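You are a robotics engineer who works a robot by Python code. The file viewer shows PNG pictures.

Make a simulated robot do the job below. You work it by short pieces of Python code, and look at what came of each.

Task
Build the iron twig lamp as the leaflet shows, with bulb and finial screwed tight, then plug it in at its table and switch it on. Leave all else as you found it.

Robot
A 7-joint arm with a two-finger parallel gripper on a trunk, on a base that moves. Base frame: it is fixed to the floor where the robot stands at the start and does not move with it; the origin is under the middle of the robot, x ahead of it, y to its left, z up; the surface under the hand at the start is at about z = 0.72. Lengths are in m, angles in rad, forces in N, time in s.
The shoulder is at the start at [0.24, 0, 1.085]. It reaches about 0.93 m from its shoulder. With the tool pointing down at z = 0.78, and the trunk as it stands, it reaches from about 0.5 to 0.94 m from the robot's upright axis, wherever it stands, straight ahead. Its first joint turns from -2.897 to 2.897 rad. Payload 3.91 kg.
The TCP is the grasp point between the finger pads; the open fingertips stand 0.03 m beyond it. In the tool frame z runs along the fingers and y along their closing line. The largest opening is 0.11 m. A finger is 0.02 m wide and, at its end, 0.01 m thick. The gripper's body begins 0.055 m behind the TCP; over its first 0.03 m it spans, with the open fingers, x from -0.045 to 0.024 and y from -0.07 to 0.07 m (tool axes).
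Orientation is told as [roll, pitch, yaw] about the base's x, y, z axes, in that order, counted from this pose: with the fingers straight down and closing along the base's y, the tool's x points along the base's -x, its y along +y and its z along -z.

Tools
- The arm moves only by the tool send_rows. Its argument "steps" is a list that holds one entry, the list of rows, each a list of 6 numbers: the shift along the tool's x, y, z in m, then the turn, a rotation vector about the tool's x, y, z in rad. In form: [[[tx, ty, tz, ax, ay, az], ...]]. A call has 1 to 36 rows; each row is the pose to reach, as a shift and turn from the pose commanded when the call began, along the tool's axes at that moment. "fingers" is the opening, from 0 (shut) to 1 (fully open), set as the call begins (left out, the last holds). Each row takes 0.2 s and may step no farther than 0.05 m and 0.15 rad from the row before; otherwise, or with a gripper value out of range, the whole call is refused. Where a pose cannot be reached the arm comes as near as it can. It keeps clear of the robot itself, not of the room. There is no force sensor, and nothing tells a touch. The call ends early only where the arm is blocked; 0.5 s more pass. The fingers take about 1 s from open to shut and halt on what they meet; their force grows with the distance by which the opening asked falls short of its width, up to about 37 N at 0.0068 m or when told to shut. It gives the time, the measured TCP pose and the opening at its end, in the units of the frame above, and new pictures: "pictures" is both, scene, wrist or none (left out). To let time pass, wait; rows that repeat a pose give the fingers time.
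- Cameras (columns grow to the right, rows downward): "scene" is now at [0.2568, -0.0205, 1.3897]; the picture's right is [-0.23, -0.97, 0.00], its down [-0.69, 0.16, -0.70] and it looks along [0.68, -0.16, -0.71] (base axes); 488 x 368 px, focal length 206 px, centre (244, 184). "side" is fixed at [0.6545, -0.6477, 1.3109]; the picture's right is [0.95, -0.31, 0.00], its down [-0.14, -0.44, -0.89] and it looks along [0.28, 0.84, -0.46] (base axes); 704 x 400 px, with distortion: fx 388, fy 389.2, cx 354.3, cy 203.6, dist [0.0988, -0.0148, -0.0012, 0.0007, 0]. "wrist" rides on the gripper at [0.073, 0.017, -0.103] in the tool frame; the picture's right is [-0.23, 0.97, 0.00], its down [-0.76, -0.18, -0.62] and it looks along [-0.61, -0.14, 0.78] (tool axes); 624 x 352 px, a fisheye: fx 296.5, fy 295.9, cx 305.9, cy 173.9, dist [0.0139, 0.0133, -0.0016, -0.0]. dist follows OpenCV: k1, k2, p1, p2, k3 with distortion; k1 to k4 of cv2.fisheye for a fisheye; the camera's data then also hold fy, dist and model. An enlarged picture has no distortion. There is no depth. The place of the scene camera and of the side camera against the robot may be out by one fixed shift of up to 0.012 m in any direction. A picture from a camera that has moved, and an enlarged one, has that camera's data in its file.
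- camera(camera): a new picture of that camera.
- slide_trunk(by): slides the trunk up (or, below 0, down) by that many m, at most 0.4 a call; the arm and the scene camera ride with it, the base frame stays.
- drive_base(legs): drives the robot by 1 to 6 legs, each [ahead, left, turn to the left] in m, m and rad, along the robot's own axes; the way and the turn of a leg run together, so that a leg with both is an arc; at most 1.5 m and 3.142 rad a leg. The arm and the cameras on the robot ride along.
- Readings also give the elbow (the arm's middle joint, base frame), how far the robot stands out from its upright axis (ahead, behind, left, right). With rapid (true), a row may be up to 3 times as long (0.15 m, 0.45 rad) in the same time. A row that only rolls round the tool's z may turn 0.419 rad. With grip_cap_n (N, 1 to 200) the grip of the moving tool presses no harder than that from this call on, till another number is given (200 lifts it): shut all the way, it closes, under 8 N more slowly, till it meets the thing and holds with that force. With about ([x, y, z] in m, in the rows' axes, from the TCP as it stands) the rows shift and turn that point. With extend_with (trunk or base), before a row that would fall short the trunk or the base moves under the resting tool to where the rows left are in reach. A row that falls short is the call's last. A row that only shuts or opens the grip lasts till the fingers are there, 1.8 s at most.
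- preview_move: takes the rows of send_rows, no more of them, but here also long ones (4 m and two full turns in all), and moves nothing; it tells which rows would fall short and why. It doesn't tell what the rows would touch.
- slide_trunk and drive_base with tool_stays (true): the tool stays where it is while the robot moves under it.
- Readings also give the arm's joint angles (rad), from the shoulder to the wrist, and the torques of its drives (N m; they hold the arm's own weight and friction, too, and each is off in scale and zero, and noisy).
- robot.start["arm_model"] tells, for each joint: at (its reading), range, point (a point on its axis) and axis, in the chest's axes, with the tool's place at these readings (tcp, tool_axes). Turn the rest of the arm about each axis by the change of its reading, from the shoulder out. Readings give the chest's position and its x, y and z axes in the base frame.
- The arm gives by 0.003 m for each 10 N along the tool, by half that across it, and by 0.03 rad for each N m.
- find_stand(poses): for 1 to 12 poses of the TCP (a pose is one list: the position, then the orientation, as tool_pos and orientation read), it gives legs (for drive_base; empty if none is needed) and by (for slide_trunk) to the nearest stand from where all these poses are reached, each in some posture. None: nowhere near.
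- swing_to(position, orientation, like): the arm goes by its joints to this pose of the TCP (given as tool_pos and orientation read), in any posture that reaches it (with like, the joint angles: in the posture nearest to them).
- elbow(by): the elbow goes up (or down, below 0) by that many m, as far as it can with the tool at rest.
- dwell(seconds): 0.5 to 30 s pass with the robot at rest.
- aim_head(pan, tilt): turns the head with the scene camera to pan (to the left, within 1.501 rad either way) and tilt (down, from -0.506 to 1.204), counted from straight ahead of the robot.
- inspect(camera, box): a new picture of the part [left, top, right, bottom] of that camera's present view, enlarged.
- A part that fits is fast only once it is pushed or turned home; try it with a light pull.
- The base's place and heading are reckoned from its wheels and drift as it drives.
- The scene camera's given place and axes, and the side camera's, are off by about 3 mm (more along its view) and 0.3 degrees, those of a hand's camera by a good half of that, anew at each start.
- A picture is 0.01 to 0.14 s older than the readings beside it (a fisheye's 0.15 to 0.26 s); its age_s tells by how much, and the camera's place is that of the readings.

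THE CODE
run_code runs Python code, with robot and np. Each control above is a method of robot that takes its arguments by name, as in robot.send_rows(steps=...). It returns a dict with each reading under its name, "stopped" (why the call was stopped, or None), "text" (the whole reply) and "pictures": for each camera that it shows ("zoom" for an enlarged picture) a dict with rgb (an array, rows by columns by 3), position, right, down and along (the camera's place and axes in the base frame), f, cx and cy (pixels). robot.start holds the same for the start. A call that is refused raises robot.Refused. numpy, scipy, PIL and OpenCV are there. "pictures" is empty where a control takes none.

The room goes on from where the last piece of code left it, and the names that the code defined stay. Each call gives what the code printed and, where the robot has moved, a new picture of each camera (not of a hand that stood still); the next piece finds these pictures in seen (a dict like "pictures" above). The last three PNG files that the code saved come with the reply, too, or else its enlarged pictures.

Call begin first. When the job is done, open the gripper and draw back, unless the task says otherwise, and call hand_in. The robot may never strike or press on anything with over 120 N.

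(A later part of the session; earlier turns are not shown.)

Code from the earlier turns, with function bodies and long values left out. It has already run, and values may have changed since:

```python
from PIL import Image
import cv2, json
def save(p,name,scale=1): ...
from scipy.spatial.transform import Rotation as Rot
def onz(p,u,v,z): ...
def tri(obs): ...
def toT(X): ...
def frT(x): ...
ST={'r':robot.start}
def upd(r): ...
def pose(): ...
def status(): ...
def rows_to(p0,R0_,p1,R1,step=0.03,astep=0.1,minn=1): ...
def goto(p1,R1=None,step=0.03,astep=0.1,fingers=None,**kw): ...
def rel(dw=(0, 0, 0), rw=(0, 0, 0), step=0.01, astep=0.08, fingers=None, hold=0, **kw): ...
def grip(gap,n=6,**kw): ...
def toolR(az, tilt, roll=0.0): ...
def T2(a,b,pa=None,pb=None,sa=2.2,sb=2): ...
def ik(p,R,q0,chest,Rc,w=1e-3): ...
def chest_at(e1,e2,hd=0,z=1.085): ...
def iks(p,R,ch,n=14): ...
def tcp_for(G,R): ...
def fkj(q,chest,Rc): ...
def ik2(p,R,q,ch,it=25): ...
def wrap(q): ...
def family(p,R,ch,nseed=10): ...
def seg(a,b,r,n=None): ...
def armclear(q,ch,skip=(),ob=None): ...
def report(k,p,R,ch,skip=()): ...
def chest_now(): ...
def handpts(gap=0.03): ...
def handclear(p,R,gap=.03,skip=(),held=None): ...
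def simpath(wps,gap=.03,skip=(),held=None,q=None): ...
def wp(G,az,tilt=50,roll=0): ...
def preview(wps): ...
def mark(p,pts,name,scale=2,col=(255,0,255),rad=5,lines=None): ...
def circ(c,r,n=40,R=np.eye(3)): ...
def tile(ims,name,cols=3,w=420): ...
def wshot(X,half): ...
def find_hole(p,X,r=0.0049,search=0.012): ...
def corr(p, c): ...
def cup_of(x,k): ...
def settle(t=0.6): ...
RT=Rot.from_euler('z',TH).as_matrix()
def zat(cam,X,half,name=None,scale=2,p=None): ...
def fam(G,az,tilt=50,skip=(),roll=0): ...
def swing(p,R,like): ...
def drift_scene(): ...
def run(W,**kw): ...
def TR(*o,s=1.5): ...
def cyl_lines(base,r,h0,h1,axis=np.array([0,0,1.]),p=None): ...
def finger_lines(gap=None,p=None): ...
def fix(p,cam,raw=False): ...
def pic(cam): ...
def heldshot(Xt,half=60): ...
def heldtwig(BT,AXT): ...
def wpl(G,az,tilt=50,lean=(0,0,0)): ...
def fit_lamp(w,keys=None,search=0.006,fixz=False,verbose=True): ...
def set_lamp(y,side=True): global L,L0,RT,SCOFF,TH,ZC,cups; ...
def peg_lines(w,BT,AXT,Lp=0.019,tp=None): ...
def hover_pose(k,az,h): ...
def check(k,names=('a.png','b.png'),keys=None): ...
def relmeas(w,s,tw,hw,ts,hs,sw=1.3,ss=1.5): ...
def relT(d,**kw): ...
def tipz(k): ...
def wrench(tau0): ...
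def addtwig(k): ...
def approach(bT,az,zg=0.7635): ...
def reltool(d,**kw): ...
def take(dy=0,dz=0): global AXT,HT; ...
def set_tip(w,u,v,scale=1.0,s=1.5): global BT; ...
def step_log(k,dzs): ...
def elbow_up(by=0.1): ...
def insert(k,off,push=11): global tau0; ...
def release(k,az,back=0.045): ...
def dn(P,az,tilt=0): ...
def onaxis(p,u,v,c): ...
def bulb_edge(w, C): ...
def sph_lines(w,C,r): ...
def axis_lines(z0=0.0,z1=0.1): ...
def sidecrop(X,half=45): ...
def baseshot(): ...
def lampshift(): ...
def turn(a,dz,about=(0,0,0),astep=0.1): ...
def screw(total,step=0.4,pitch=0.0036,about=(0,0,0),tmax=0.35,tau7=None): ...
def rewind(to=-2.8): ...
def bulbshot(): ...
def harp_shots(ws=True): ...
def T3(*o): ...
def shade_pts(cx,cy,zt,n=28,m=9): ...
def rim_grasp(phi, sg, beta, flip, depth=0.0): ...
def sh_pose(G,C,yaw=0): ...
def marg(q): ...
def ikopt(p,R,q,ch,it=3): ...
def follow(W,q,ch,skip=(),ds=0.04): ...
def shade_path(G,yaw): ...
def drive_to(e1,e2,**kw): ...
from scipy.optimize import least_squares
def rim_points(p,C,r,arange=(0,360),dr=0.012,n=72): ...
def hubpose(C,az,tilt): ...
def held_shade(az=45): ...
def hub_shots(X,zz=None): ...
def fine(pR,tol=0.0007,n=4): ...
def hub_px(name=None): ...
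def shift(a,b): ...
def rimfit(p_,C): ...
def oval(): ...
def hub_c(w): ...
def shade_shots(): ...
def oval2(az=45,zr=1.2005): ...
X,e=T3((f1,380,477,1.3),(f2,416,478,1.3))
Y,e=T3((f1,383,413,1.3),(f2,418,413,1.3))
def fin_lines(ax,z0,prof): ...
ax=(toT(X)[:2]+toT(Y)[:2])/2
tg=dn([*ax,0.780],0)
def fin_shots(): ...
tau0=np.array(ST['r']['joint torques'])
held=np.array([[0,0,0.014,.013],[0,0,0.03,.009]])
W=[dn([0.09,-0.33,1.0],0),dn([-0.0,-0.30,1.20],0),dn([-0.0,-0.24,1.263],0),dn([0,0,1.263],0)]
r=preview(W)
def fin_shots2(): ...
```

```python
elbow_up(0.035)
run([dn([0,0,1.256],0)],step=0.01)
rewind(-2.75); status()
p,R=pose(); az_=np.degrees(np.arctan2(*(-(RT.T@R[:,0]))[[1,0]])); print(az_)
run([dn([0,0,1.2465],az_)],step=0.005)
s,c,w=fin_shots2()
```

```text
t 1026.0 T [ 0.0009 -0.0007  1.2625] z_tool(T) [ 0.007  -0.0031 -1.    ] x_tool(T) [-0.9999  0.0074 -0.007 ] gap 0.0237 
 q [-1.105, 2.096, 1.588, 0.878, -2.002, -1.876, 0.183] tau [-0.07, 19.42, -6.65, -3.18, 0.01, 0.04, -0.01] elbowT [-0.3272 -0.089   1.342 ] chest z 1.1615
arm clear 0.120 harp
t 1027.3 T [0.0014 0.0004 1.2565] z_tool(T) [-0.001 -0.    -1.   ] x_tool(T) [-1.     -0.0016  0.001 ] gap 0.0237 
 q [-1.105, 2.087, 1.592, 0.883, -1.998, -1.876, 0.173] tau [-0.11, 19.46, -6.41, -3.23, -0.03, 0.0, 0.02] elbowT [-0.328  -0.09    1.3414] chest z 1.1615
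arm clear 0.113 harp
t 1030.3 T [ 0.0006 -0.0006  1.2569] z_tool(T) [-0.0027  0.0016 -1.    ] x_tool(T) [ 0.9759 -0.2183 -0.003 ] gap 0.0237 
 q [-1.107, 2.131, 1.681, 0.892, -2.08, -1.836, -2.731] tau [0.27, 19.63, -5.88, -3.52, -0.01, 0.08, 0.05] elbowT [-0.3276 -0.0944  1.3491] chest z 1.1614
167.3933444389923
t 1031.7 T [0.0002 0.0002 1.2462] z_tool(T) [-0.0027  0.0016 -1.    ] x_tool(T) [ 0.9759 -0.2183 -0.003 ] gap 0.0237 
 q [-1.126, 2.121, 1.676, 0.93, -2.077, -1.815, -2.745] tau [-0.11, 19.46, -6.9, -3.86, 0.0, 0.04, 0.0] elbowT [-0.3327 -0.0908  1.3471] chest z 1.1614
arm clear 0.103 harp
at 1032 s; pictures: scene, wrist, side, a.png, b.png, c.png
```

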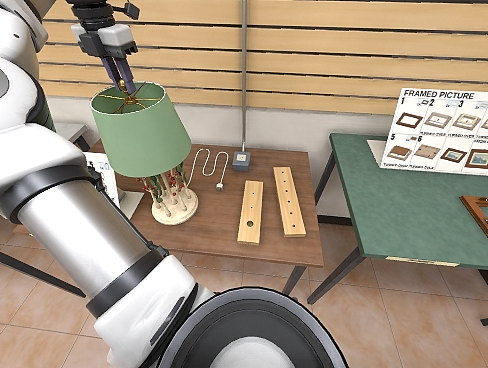

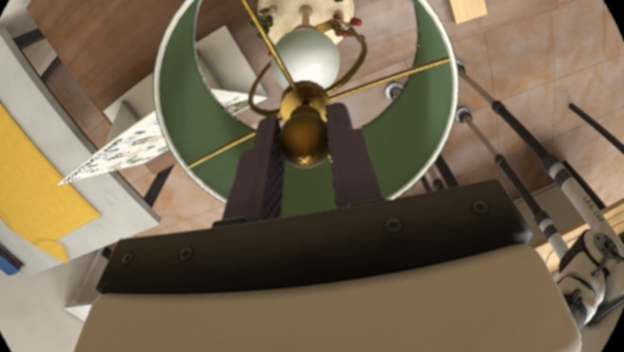

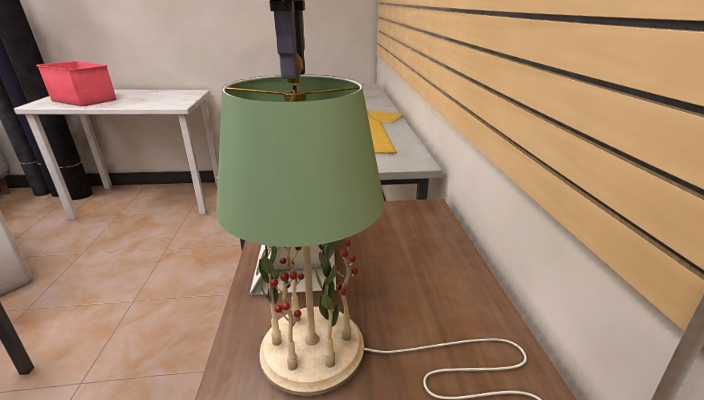

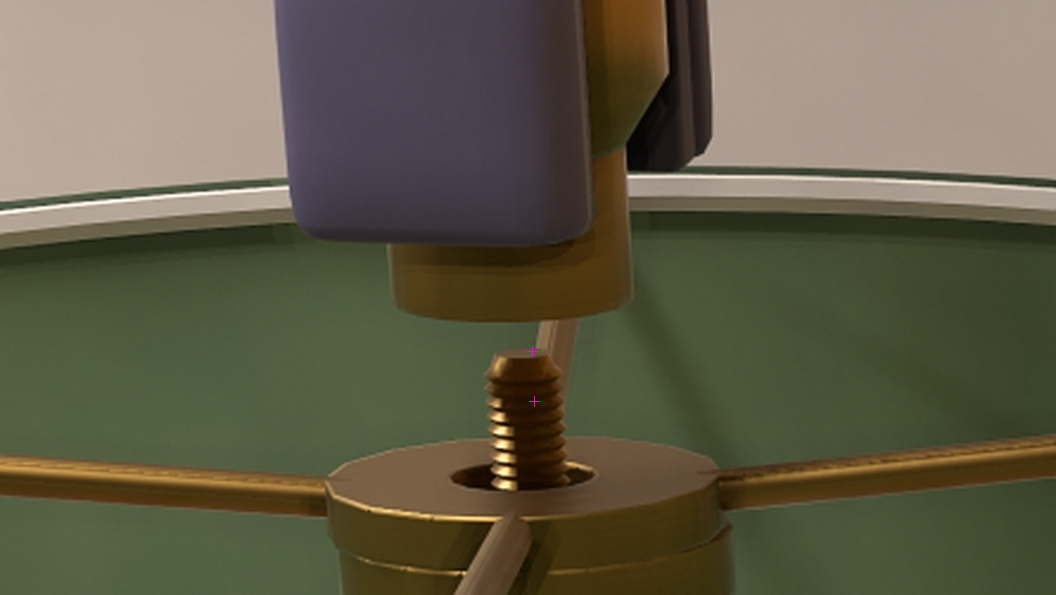

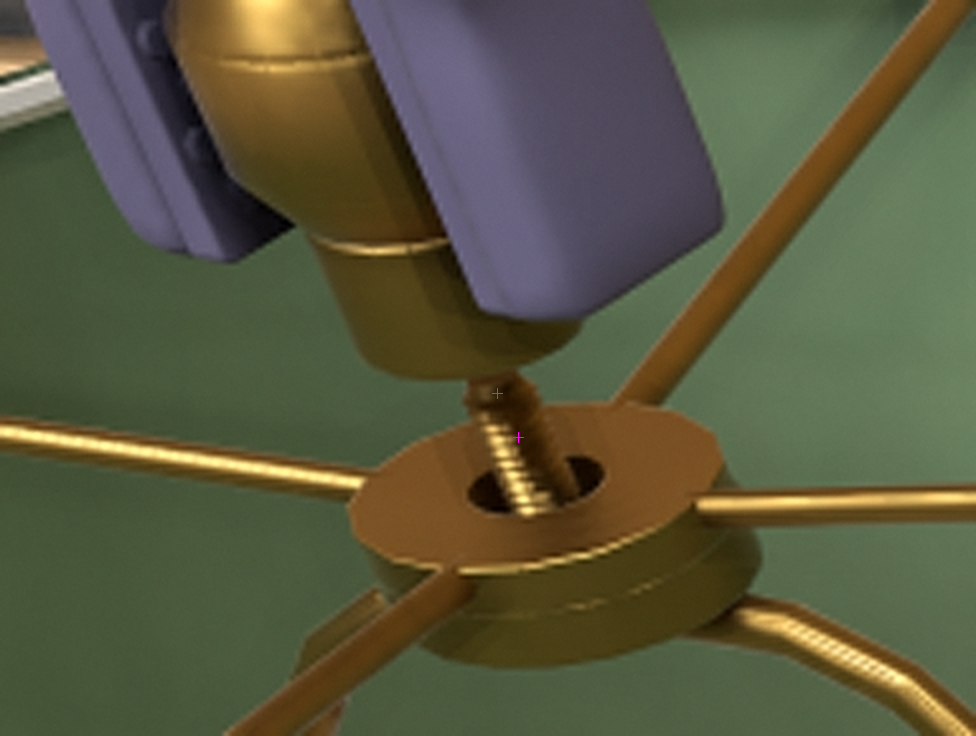

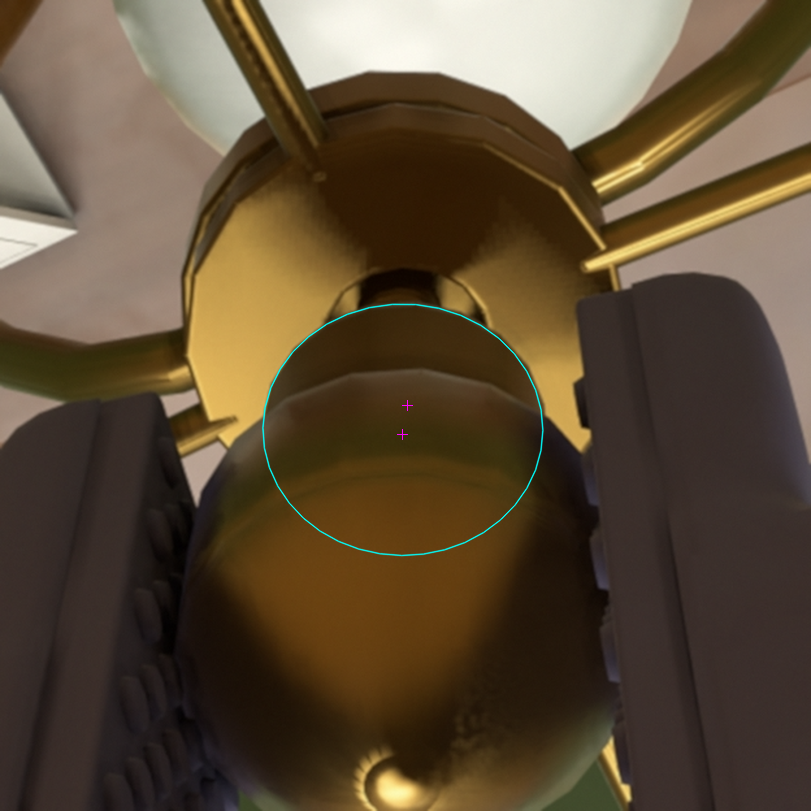

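```python
Bf,e=T3((s,513,299,1.5),(c,469,331,2)); St,e2=T3((s,521,354,1.5),(c,496,380,2)); print(toT(Bf),e,toT(St),e2,(St-Bf)@RT)
# fit the foot's circle in the scene view on edge points
E=np.array([(357,343),(368,362),(390,374),(420,379),(455,378),(490,372),(525,362),(555,348),(578,330)])/2
zf=Bf[2]; P=np.array([toT(onz(c,*uv,zf)) for uv in E])
f=least_squares(lambda x:np.hypot(P[:,0]-x[0],P[:,1]-x[1])-x[2],[*toT(Bf)[:2],.0088]); print(f.x,f.fun)
mark(c,[Bf,St],'b.png',2,lines=[circ(Bf,.0088),circ(St,.002),circ(St-[0,0,.0095],.015)])
mark(s,[Bf,St],'a.png',1.5,lines=[circ(Bf,.0088),circ(St,.002),circ(St-[0,0,.0095],.015)])
```

```text
[-0.0007 -0.0001  1.2125] [0.0009, 0.0009] [-0.0004 -0.0004  1.2084] [0.0007, 0.0007] [ 0.0003 -0.0003 -0.0041]
[0.0017 0.0012 0.009 ] [ 0.0001 -0.0002  0.      0.0001  0.0001 -0.0001 -0.     -0.      0.    ]
at 1032 s; pictures: b.png, a.png
```

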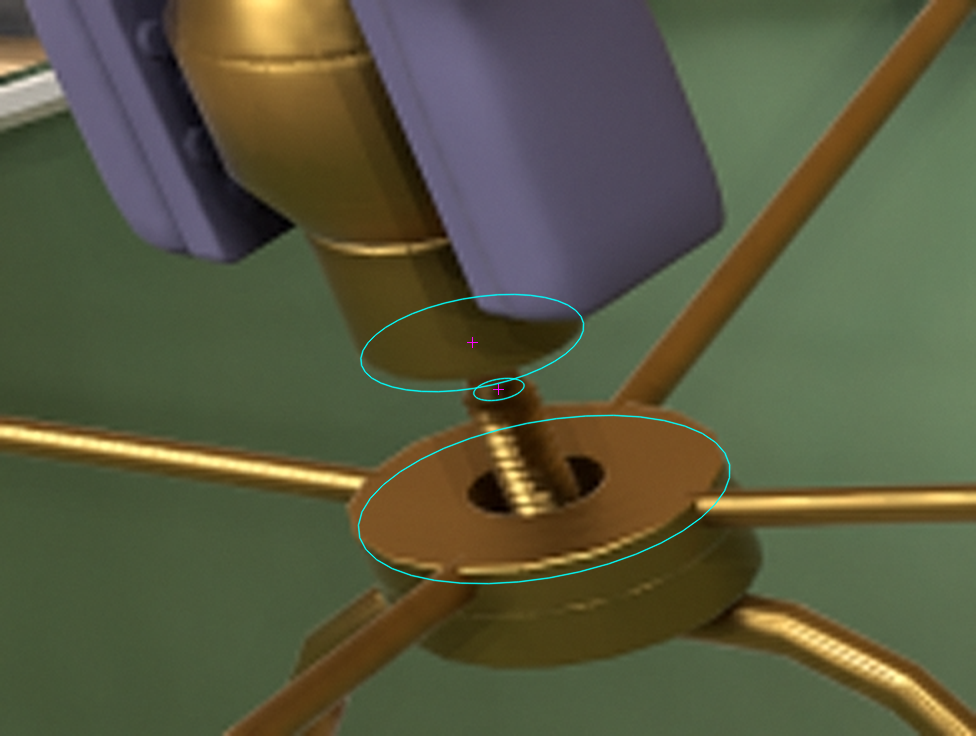

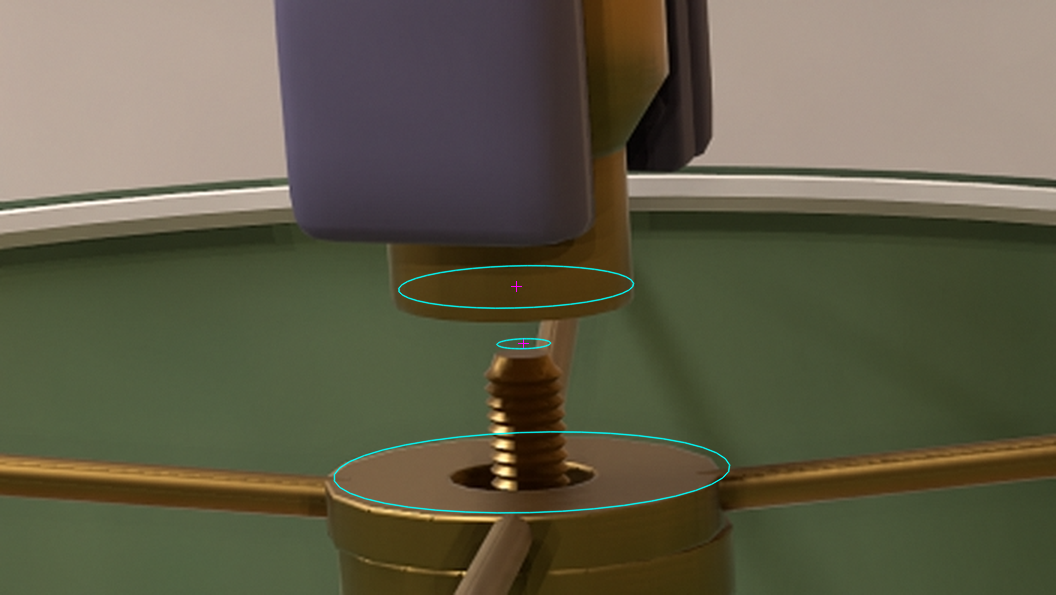

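```python
FB=(-0.0007,0,0.0385)
relT([0.0003,-0.0003,-0.0015]); tau0=np.array(ST['r']['joint torques']); print(toT(pose()[0]))
for i in range(12):
    relT([0,0,-0.0012]); F=wrench(tau0); print(toT(pose()[0]),F)
    if F[2]>3.0 or pose()[0][2]<1.233: break
s,c,w=fin_shots2()
```

```text
[0.0002 0.     1.2438]
[-0.0001  0.0003  1.2421] [-0.9628 -0.1316 -0.3139]
[0.     0.0002 1.2413] [-0.6016 -0.2125  0.5118]
[ 0.0001 -0.0002  1.2401] [ 0.3564  0.8732 -0.128 ]
[0.0004 0.0005 1.2383] [-1.6785 -0.7307  0.3556]
[-0.     -0.0001  1.2387] [ 1.1051  1.3911 -0.2462]
[ 0.0007 -0.0009  1.2362] [-2.7466 -0.3207  0.7951]
[0.0002 0.0007 1.2369] [1.6181 0.9162 3.3018]
at 1041 s; pictures: scene, wrist, side, a.png, b.png, c.png
```

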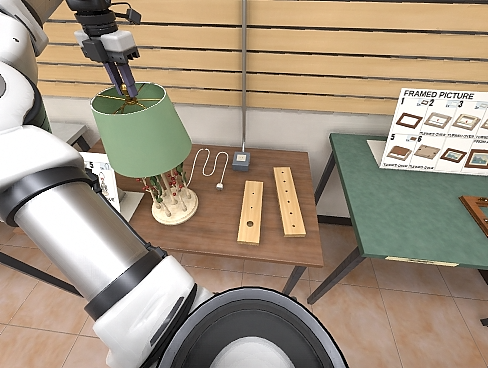

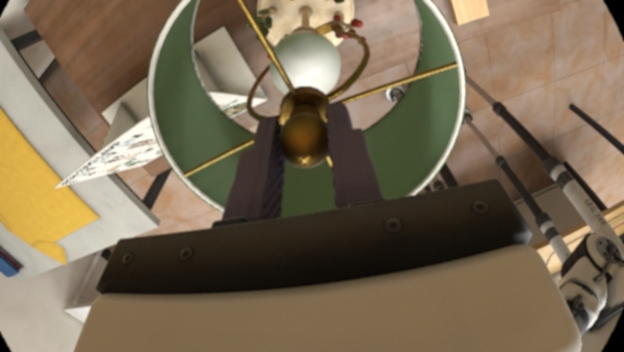

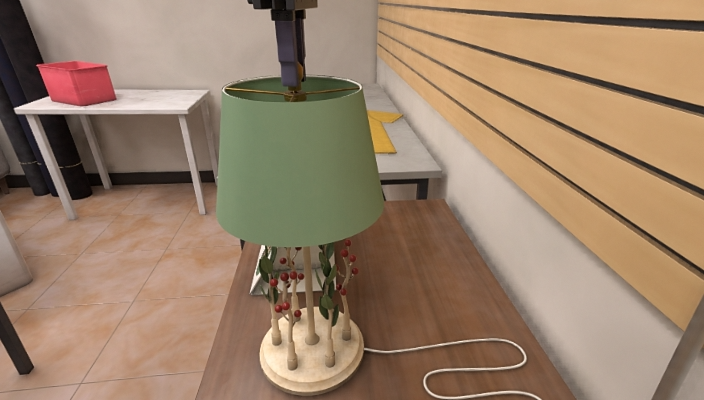

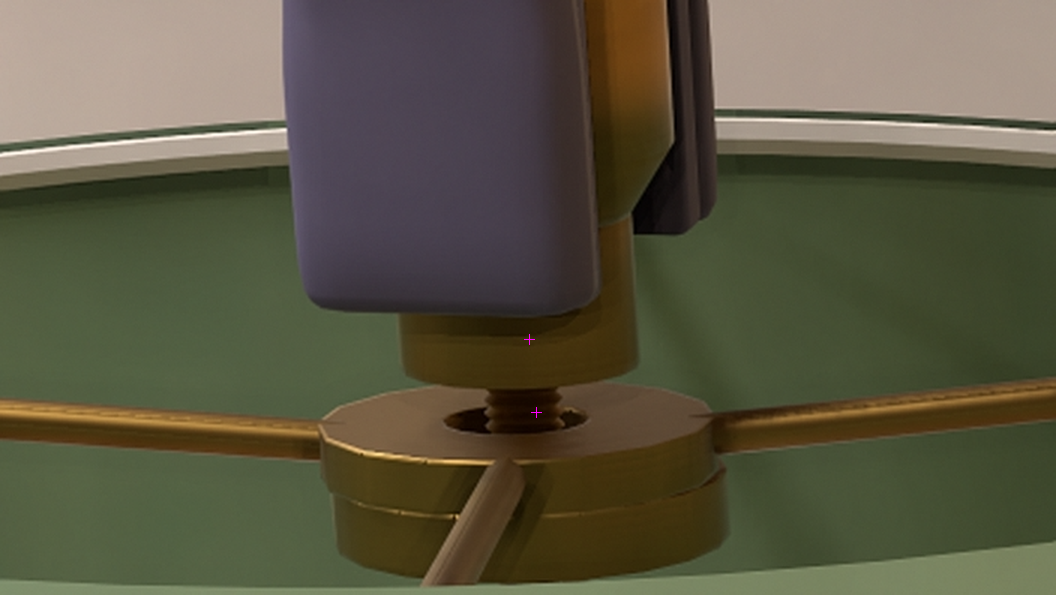

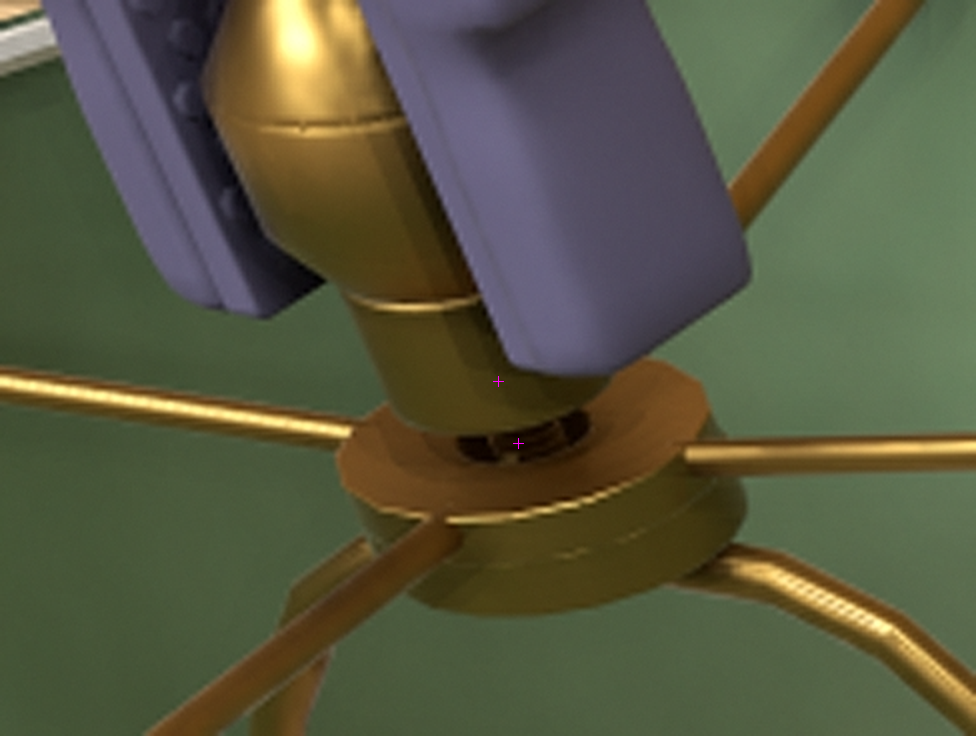

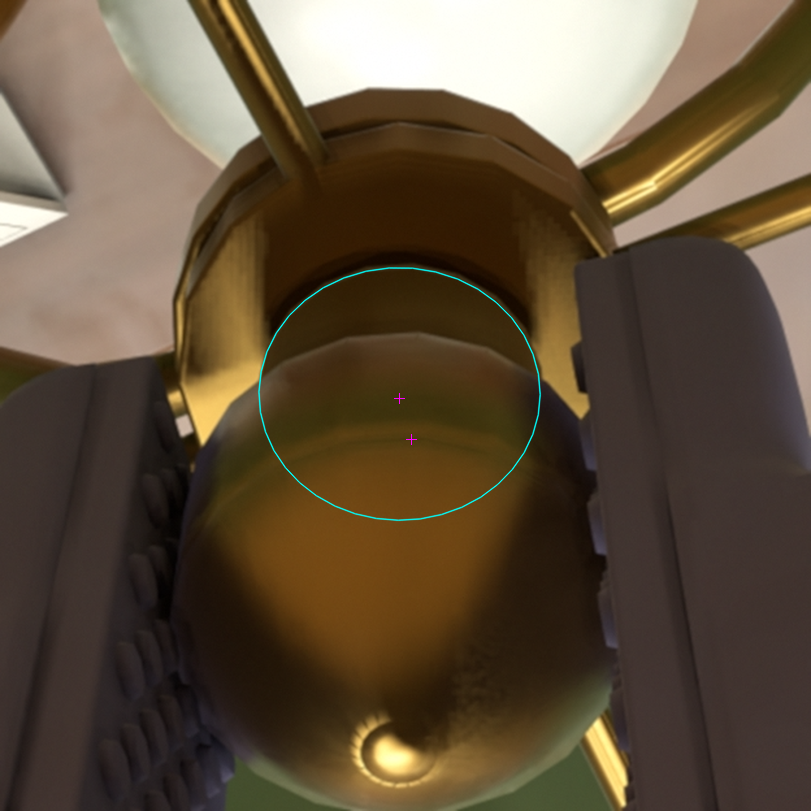

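```python
print(screw(2.4,step=0.4,pitch=0.002,about=FB,tmax=0.22))
s,c,w=fin_shots2()
```

```text
turn 0.40 got 0.393 q7 -2.37 tau7 -0.05 [-0.0004 -0.0002  1.2366] [-0.8  1.4  2.8] [(0, 0), (0, 0), (0, 0)]
turn 0.80 got 0.401 q7 -1.99 tau7 0.02 [-0.0006 -0.0004  1.2365] [2.4 3.1 3.1] [(0, 0), (0, 0), (0, 0)]
turn 1.20 got 0.401 q7 -1.59 tau7 -0.04 [-0.0007 -0.0004  1.2365] [4.8 5.  0.8] [(0, 0), (0, 0), (0, 0)]
turn 1.60 got 0.398 q7 -1.20 tau7 0.00 [-0.0002  0.0006  1.2367] [6.6 6.  1. ] [(0, 0), (0, 0), (0, 0)]
turn 2.00 got 0.402 q7 -0.80 tau7 0.00 [-0.0002  0.001   1.2366] [9.2 6.9 1.3] [(0, 0), (0, 0), (0, 0)]
turn 2.40 got 0.399 q7 -0.41 tau7 0.00 [-0.0011  0.0016  1.2365] [10.5  7.7  3.1] [(0, 0), (0, 0), (0, 0)]
done
at 1050 s; pictures: scene, wrist, side, a.png, b.png, c.png
```

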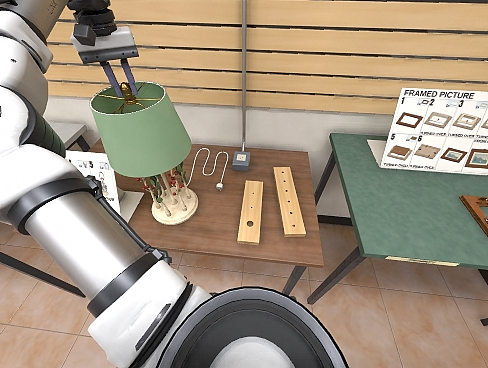

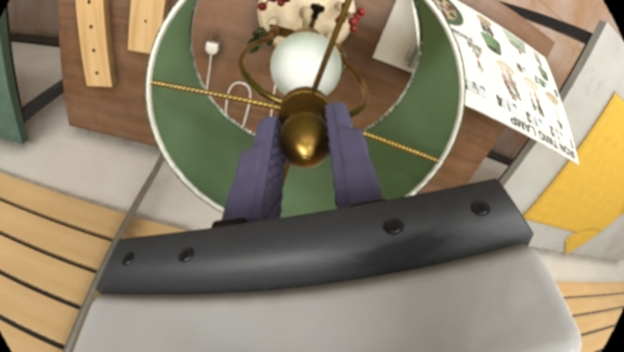

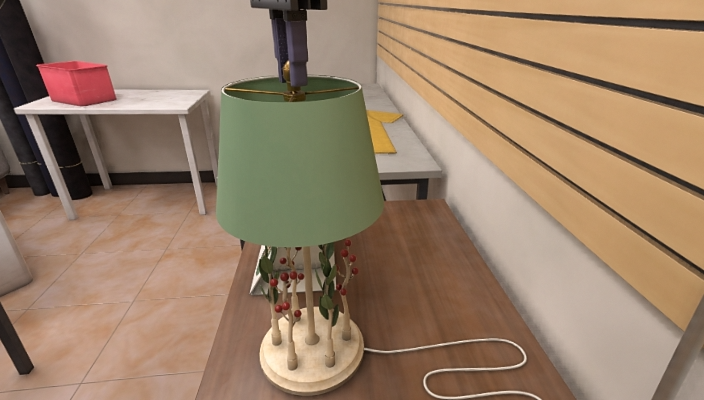

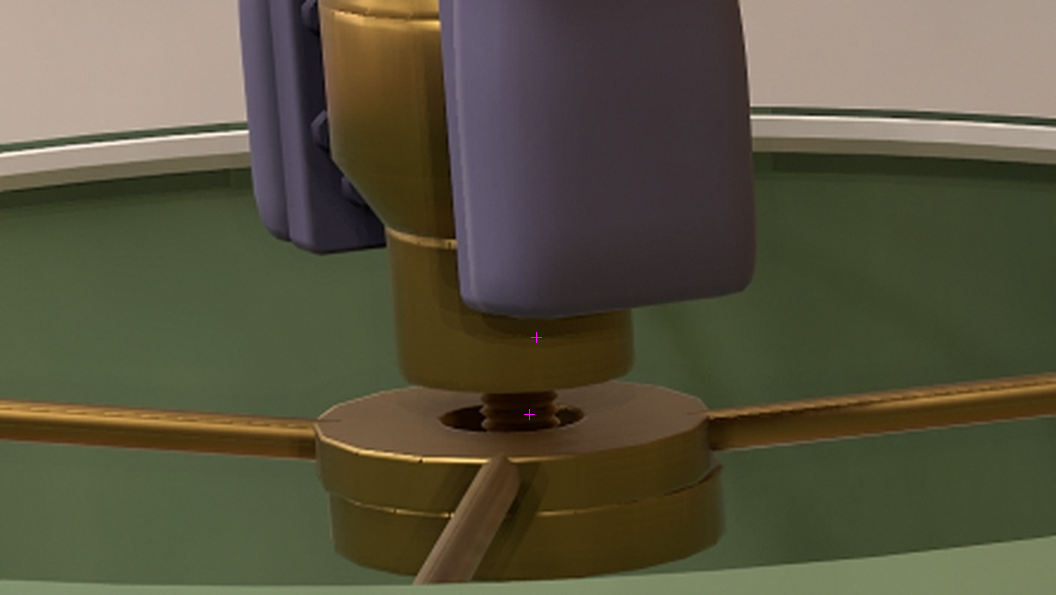

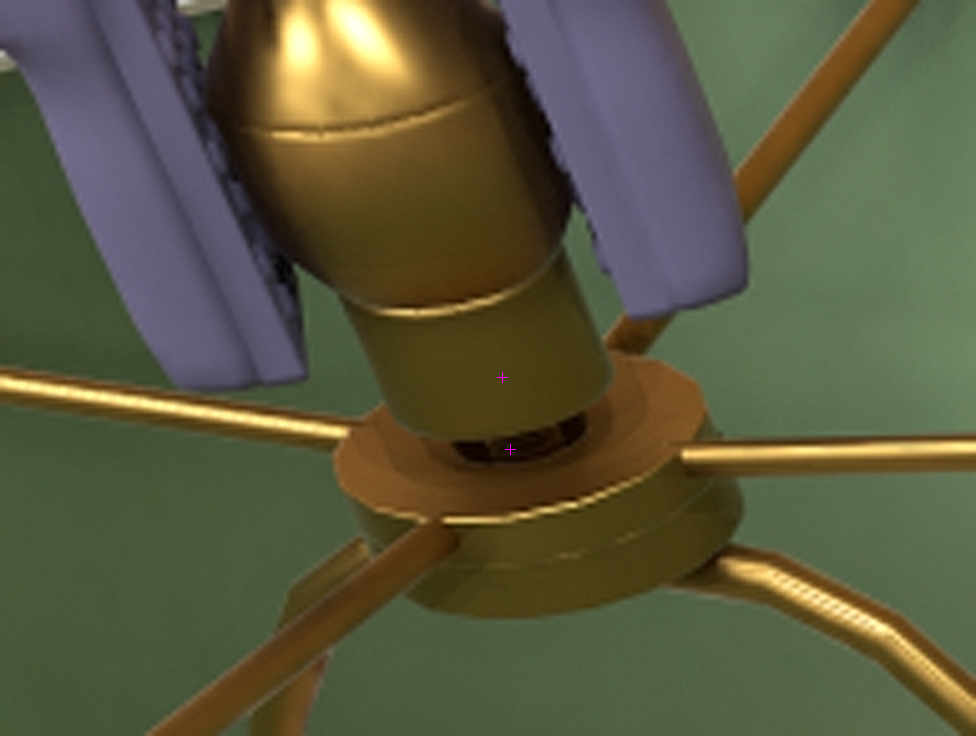

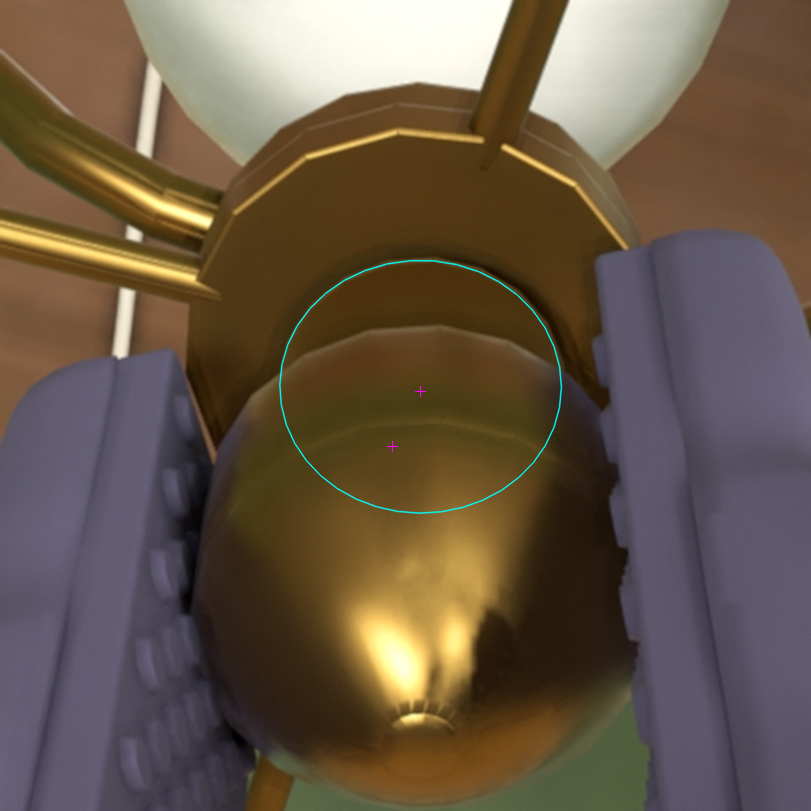

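```python
SBOX=[270,84,320,112]
def hubpics():
    s=robot.inspect(camera='side',box=SBOX)['pictures']['zoom']
    return s
sl=hubpics()
grip(0.04,6); settle(); status()
SREF=hubpics()
def hubshift(s=None):
    s=s or hubpics(); A=cv2.cvtColor(SREF['rgb'],cv2.COLOR_RGB2GRAY).astype(np.float32); B=cv2.cvtColor(s['rgb'],cv2.COLOR_RGB2GRAY).astype(np.float32)
    x0,x1,y0,y1=TPL; r=cv2.matchTemplate(B,A[y0:y1,x0:x1],cv2.TM_CCOEFF_NORMED); y,x=np.unravel_index(r.argmax(),r.shape)
    return int(x-x0),int(y-y0)
save(SREF,'a.png',1.5); save(sl,'b.png',1.5)
FT=[]
def tipview():
    p,R=pose(); w=zat('wrist',p+R@np.array([0,0,0.006]),40); FT.append((w,p,R)); return w
ims=[tipview()['rgb']]
for q7 in (-1.2,-2.0,-2.8):
    rewind(q7); ims.append(tipview()['rgb']); print(toT(pose()[0]),RT.T@pose()[1][:,2])
Image.fromarray(np.vstack([np.hstack(ims[:2]),np.hstack(ims[2:])])).save('c.png')
```

```text
t 1052.7 T [-0.0023  0.0013  1.2346] z_tool(T) [ 0.0037 -0.0025 -1.    ] x_tool(T) [-0.8645 -0.5026 -0.002 ] gap 0.0405 
 q [-1.148, 2.005, 1.468, 0.97, -1.89, -1.888, -0.41] tau [0.03, 19.22, -6.82, -2.12, -0.03, -0.02, 0.01] elbowT [-0.3369 -0.0683  1.3156] chest z 1.1615
[-0.0009  0.0012  1.2357] [ 0.0017  0.0026 -1.    ]
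[-0.0023  0.0005  1.2348] [ 0.0009  0.0005 -1.    ]
[-0.0025  0.0003  1.235 ] [-0.0039  0.0008 -1.    ]
at 1058 s; pictures: scene, wrist, side, a.png, b.png, c.png
```

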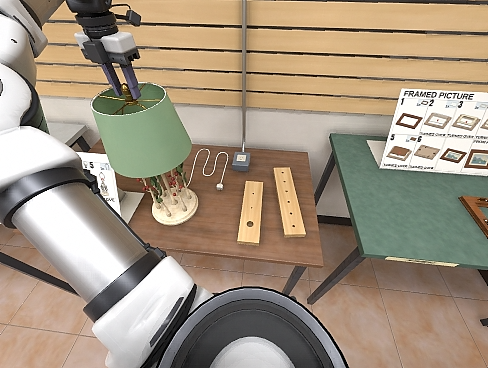

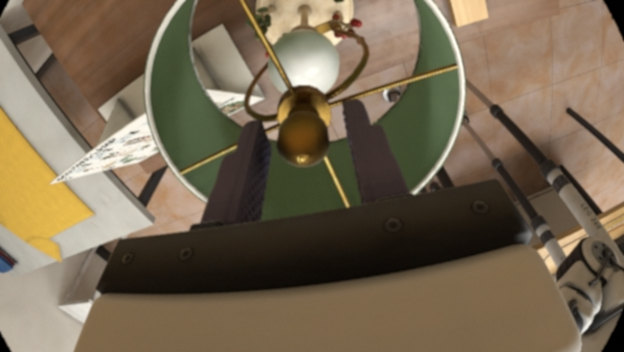

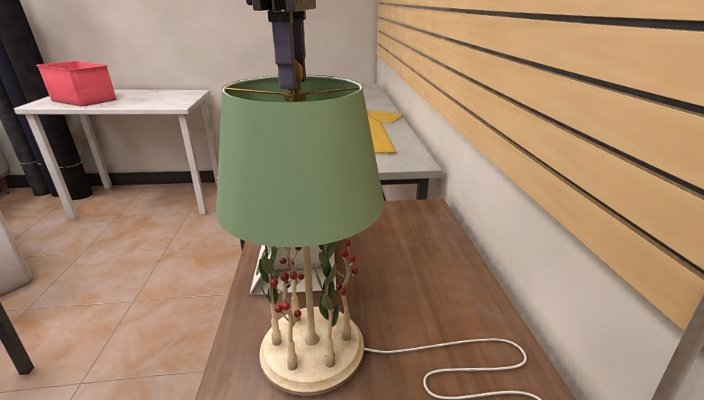

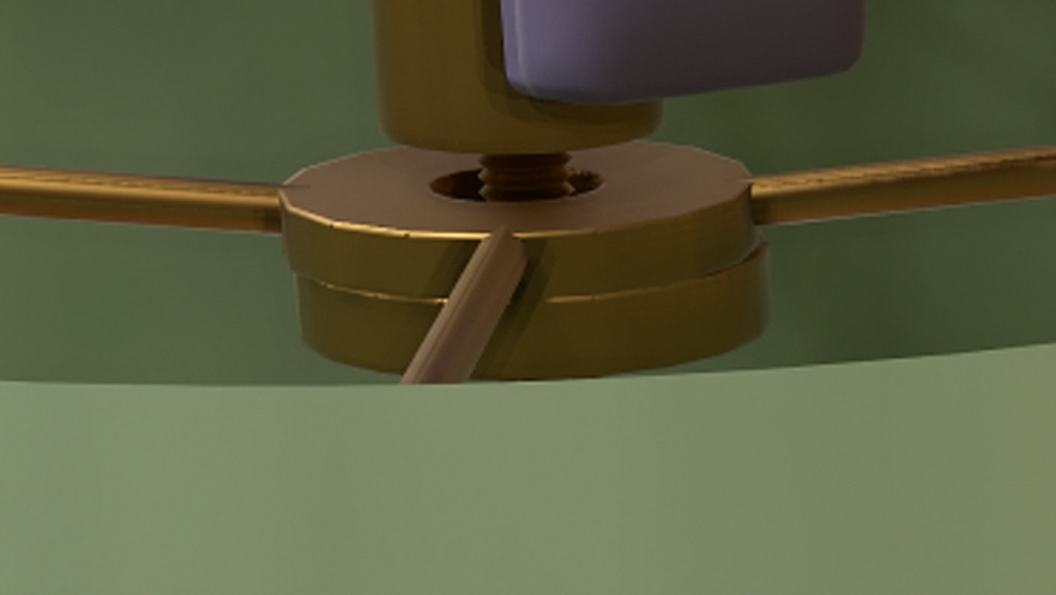

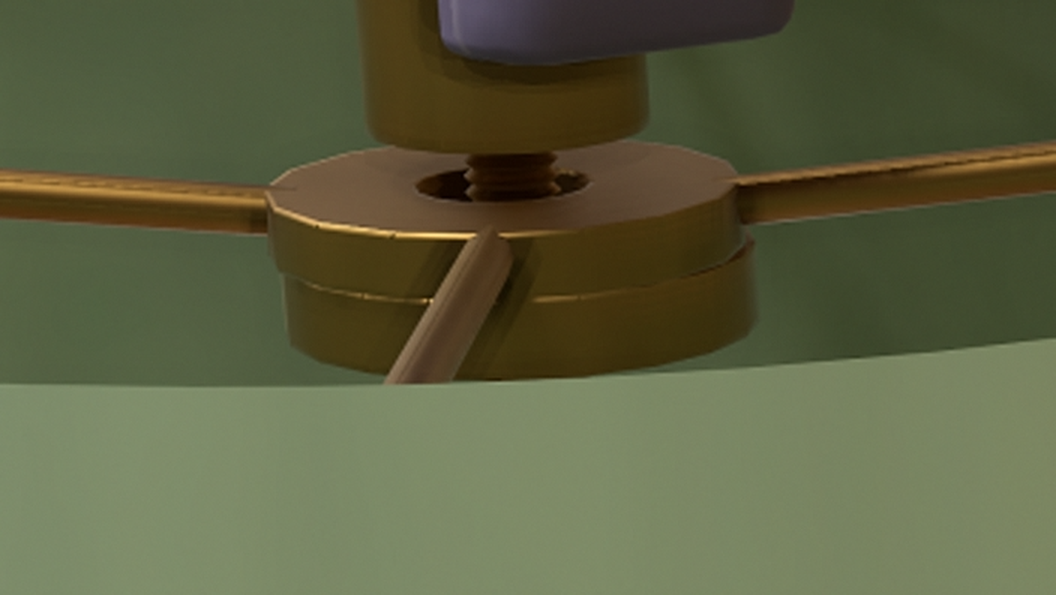

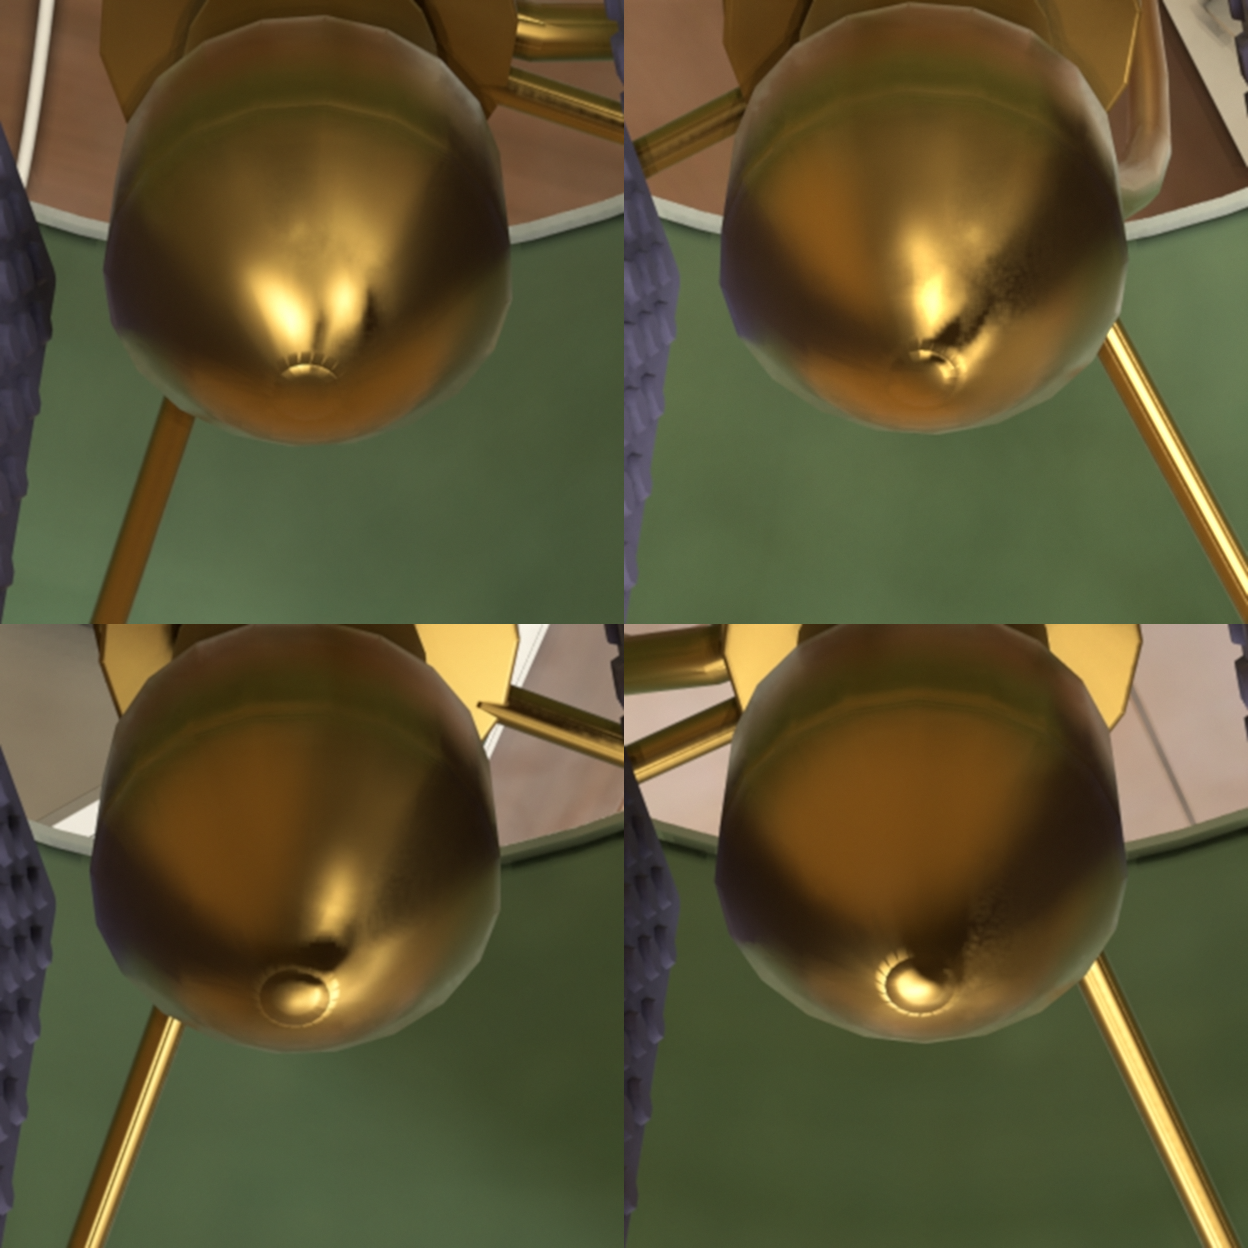

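```python
TPL=(170,340,165,240)
px=[(308,383),(299,372),(294,373),(295,360)]
A=[];b=[]
for (w_,p_,R_),uv in zip(FT,px):
    P=toT(onz(w_,*uv,1.2345))[:2]; Rt=(RT.T@R_)[:2,:2]; A.append(np.c_[np.eye(2),Rt]); b.append(P); print(P)
A=np.vstack(A);b=np.hstack(b); x=np.linalg.lstsq(A,b,rcond=None)[0]; print(x,A@x-b)
FAX=x[:2]
def cur_az(): 
    R=pose()[1]; return np.degrees(np.arctan2(*(-(RT.T@R[:,0]))[[1,0]]))
tg=dn([*FAX,1.2365],cur_az()); run([tg],step=0.003); fine(tg,tol=0.0005,n=3); print(hubshift())
```

```text
[-0.0017  0.0012]
[0.0001 0.0014]
[-0.0014  0.0009]
[-0.0014  0.0008]
[-0.0011  0.001  -0.0002  0.    ] [ 0.0008 -0.0002 -0.0011 -0.0003  0.0002  0.0002  0.0002  0.0002]
t 1058.7 T [0.     0.0027 1.2362] z_tool(T) [ 0.0063  0.0008 -1.    ] x_tool(T) [ 0.98   -0.1987  0.006 ] gap 0.0405 
 q [-1.145, 2.121, 1.693, 0.969, -2.096, -1.777, -2.773] tau [-0.15, 19.12, -6.38, -3.61, -0.01, 0.06, 0.04] elbowT [-0.3361 -0.0881  1.3487] chest z 1.163
arm clear 0.094 harp
fine err [-0.0006 -0.0001 -0.0001]
(0, 0)
at 1062 s; pictures: scene, wrist, side, 1880_zoom.png
```

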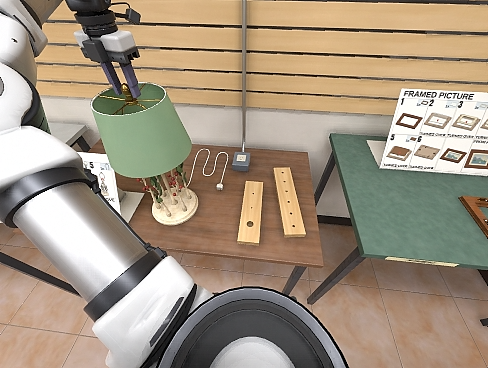

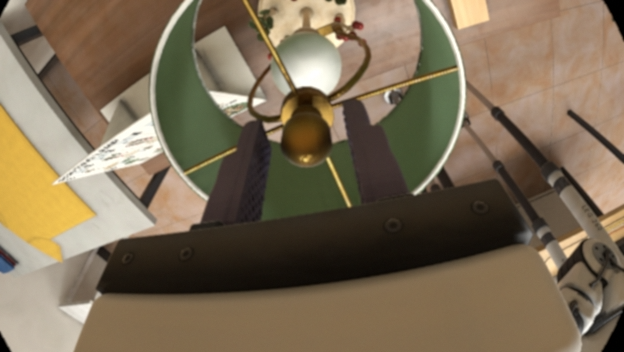

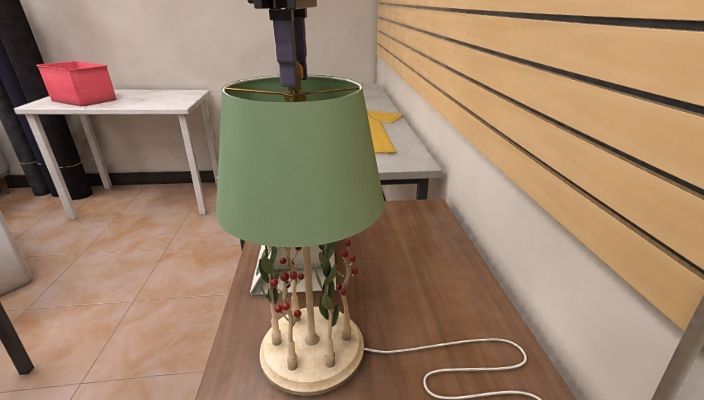

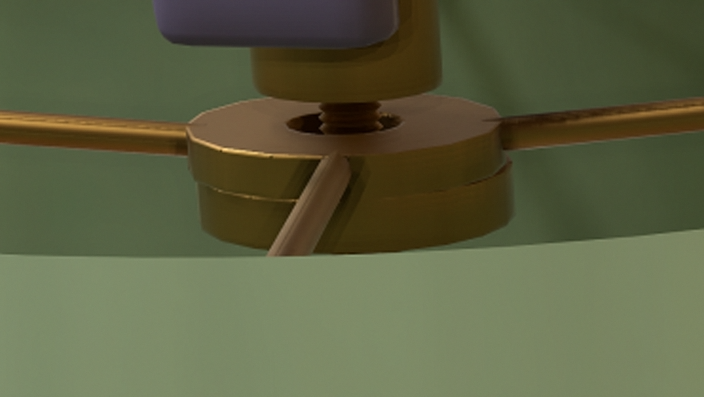

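```python
def screw2(total,step=0.45,pitch=0.00125,tmax=0.25):
    done=0
    while done<total-1e-6:
        q7=ST['r']['joint angles'][6]; a=min(step,total-done,2.9-q7)
        if a<0.05: return 'end'
        R_0=pose()[1]; r=turn(a,pitch*a/2/np.pi,(0,0,0.03)); done+=a
        got=Rot.from_matrix(R_0.T@pose()[1]).as_rotvec()[2]; t7=ST['r']['joint torques'][6]; hs=hubshift()
        print('turn %.2f got %.3f'%(done,got),'q7 %.2f tau7 %.2f'%(ST['r']['joint angles'][6],t7),toT(pose()[0]),wrench(tau0).round(1),hs)
        if r['stopped'] or abs(t7)>tmax: return 'tight?'
        if max(map(abs,hs))>25: return 'shifted'
    return 'done'
tau0=np.array(ST['r']['joint torques'])
grip(0.030,4); grip(0,7); settle(); print(ST['r']['finger_gap'],hubshift(),wrench(tau0))
print(screw2(5.7))
s,c,w=fin_shots2()
```

```text
0.0239 (1, -2) [ 0.9726 -0.1812 -0.0253]
turn 0.45 got 0.451 q7 -2.33 tau7 -0.07 [-0.001   0.0005  1.2353] [ 3.1  1.4 -0.2] (-5, -3)
turn 0.90 got 0.443 q7 -1.90 tau7 0.03 [-0.001   0.001   1.2353] [ 8.3  4.8 -0.3] (-3, -6)
turn 1.35 got 0.450 q7 -1.46 tau7 -0.03 [-0.0013  0.0004  1.2351] [ 9.   5.6 -0.4] (-2, -3)
turn 1.80 got 0.457 q7 -1.01 tau7 0.00 [-0.0013  0.0006  1.2351] [ 8.   4.4 -0.2] (0, -4)
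turn 2.25 got 0.448 q7 -0.57 tau7 -0.11 [-0.0013  0.0008  1.235 ] [11.8  8.6  0.8] (5, -4)
turn 2.70 got 0.449 q7 -0.12 tau7 -0.04 [-0.0008  0.001   1.2349] [13.5  9.3  0.1] (11, -4)
turn 3.15 got 0.452 q7 0.32 tau7 -0.03 [-0.0007  0.0018  1.236 ] [16.6 12.   0.7] (2, -2)
turn 3.60 got 0.449 q7 0.76 tau7 -0.07 [-0.0009  0.0006  1.2365] [16.8 12.6  0.8] (-3, -2)
turn 4.05 got 0.449 q7 1.21 tau7 -0.04 [0.0004 0.0018 1.236 ] [17.6 12.3  1.1] (3, -1)
turn 4.50 got 0.448 q7 1.66 tau7 0.07 [0.0003 0.002  1.2365] [16.5 12.1  0.7] (-4, -1)
turn 4.95 got 0.454 q7 2.11 tau7 -0.01 [0.0003 0.0019 1.2365] [20.5 15.5  1. ] (-8, -1)
turn 5.40 got 0.445 q7 2.54 tau7 0.01 [-0.0015 -0.0002  1.2354] [20.5 15.   1.4] (-17, 0)
turn 5.70 got 0.300 q7 2.85 tau7 -0.05 [-0.0011  0.0006  1.2365] [19.7 14.8  1.2] (-12, 0)
done
at 1090 s; pictures: scene, wrist, side, a.png, b.png, c.png
```

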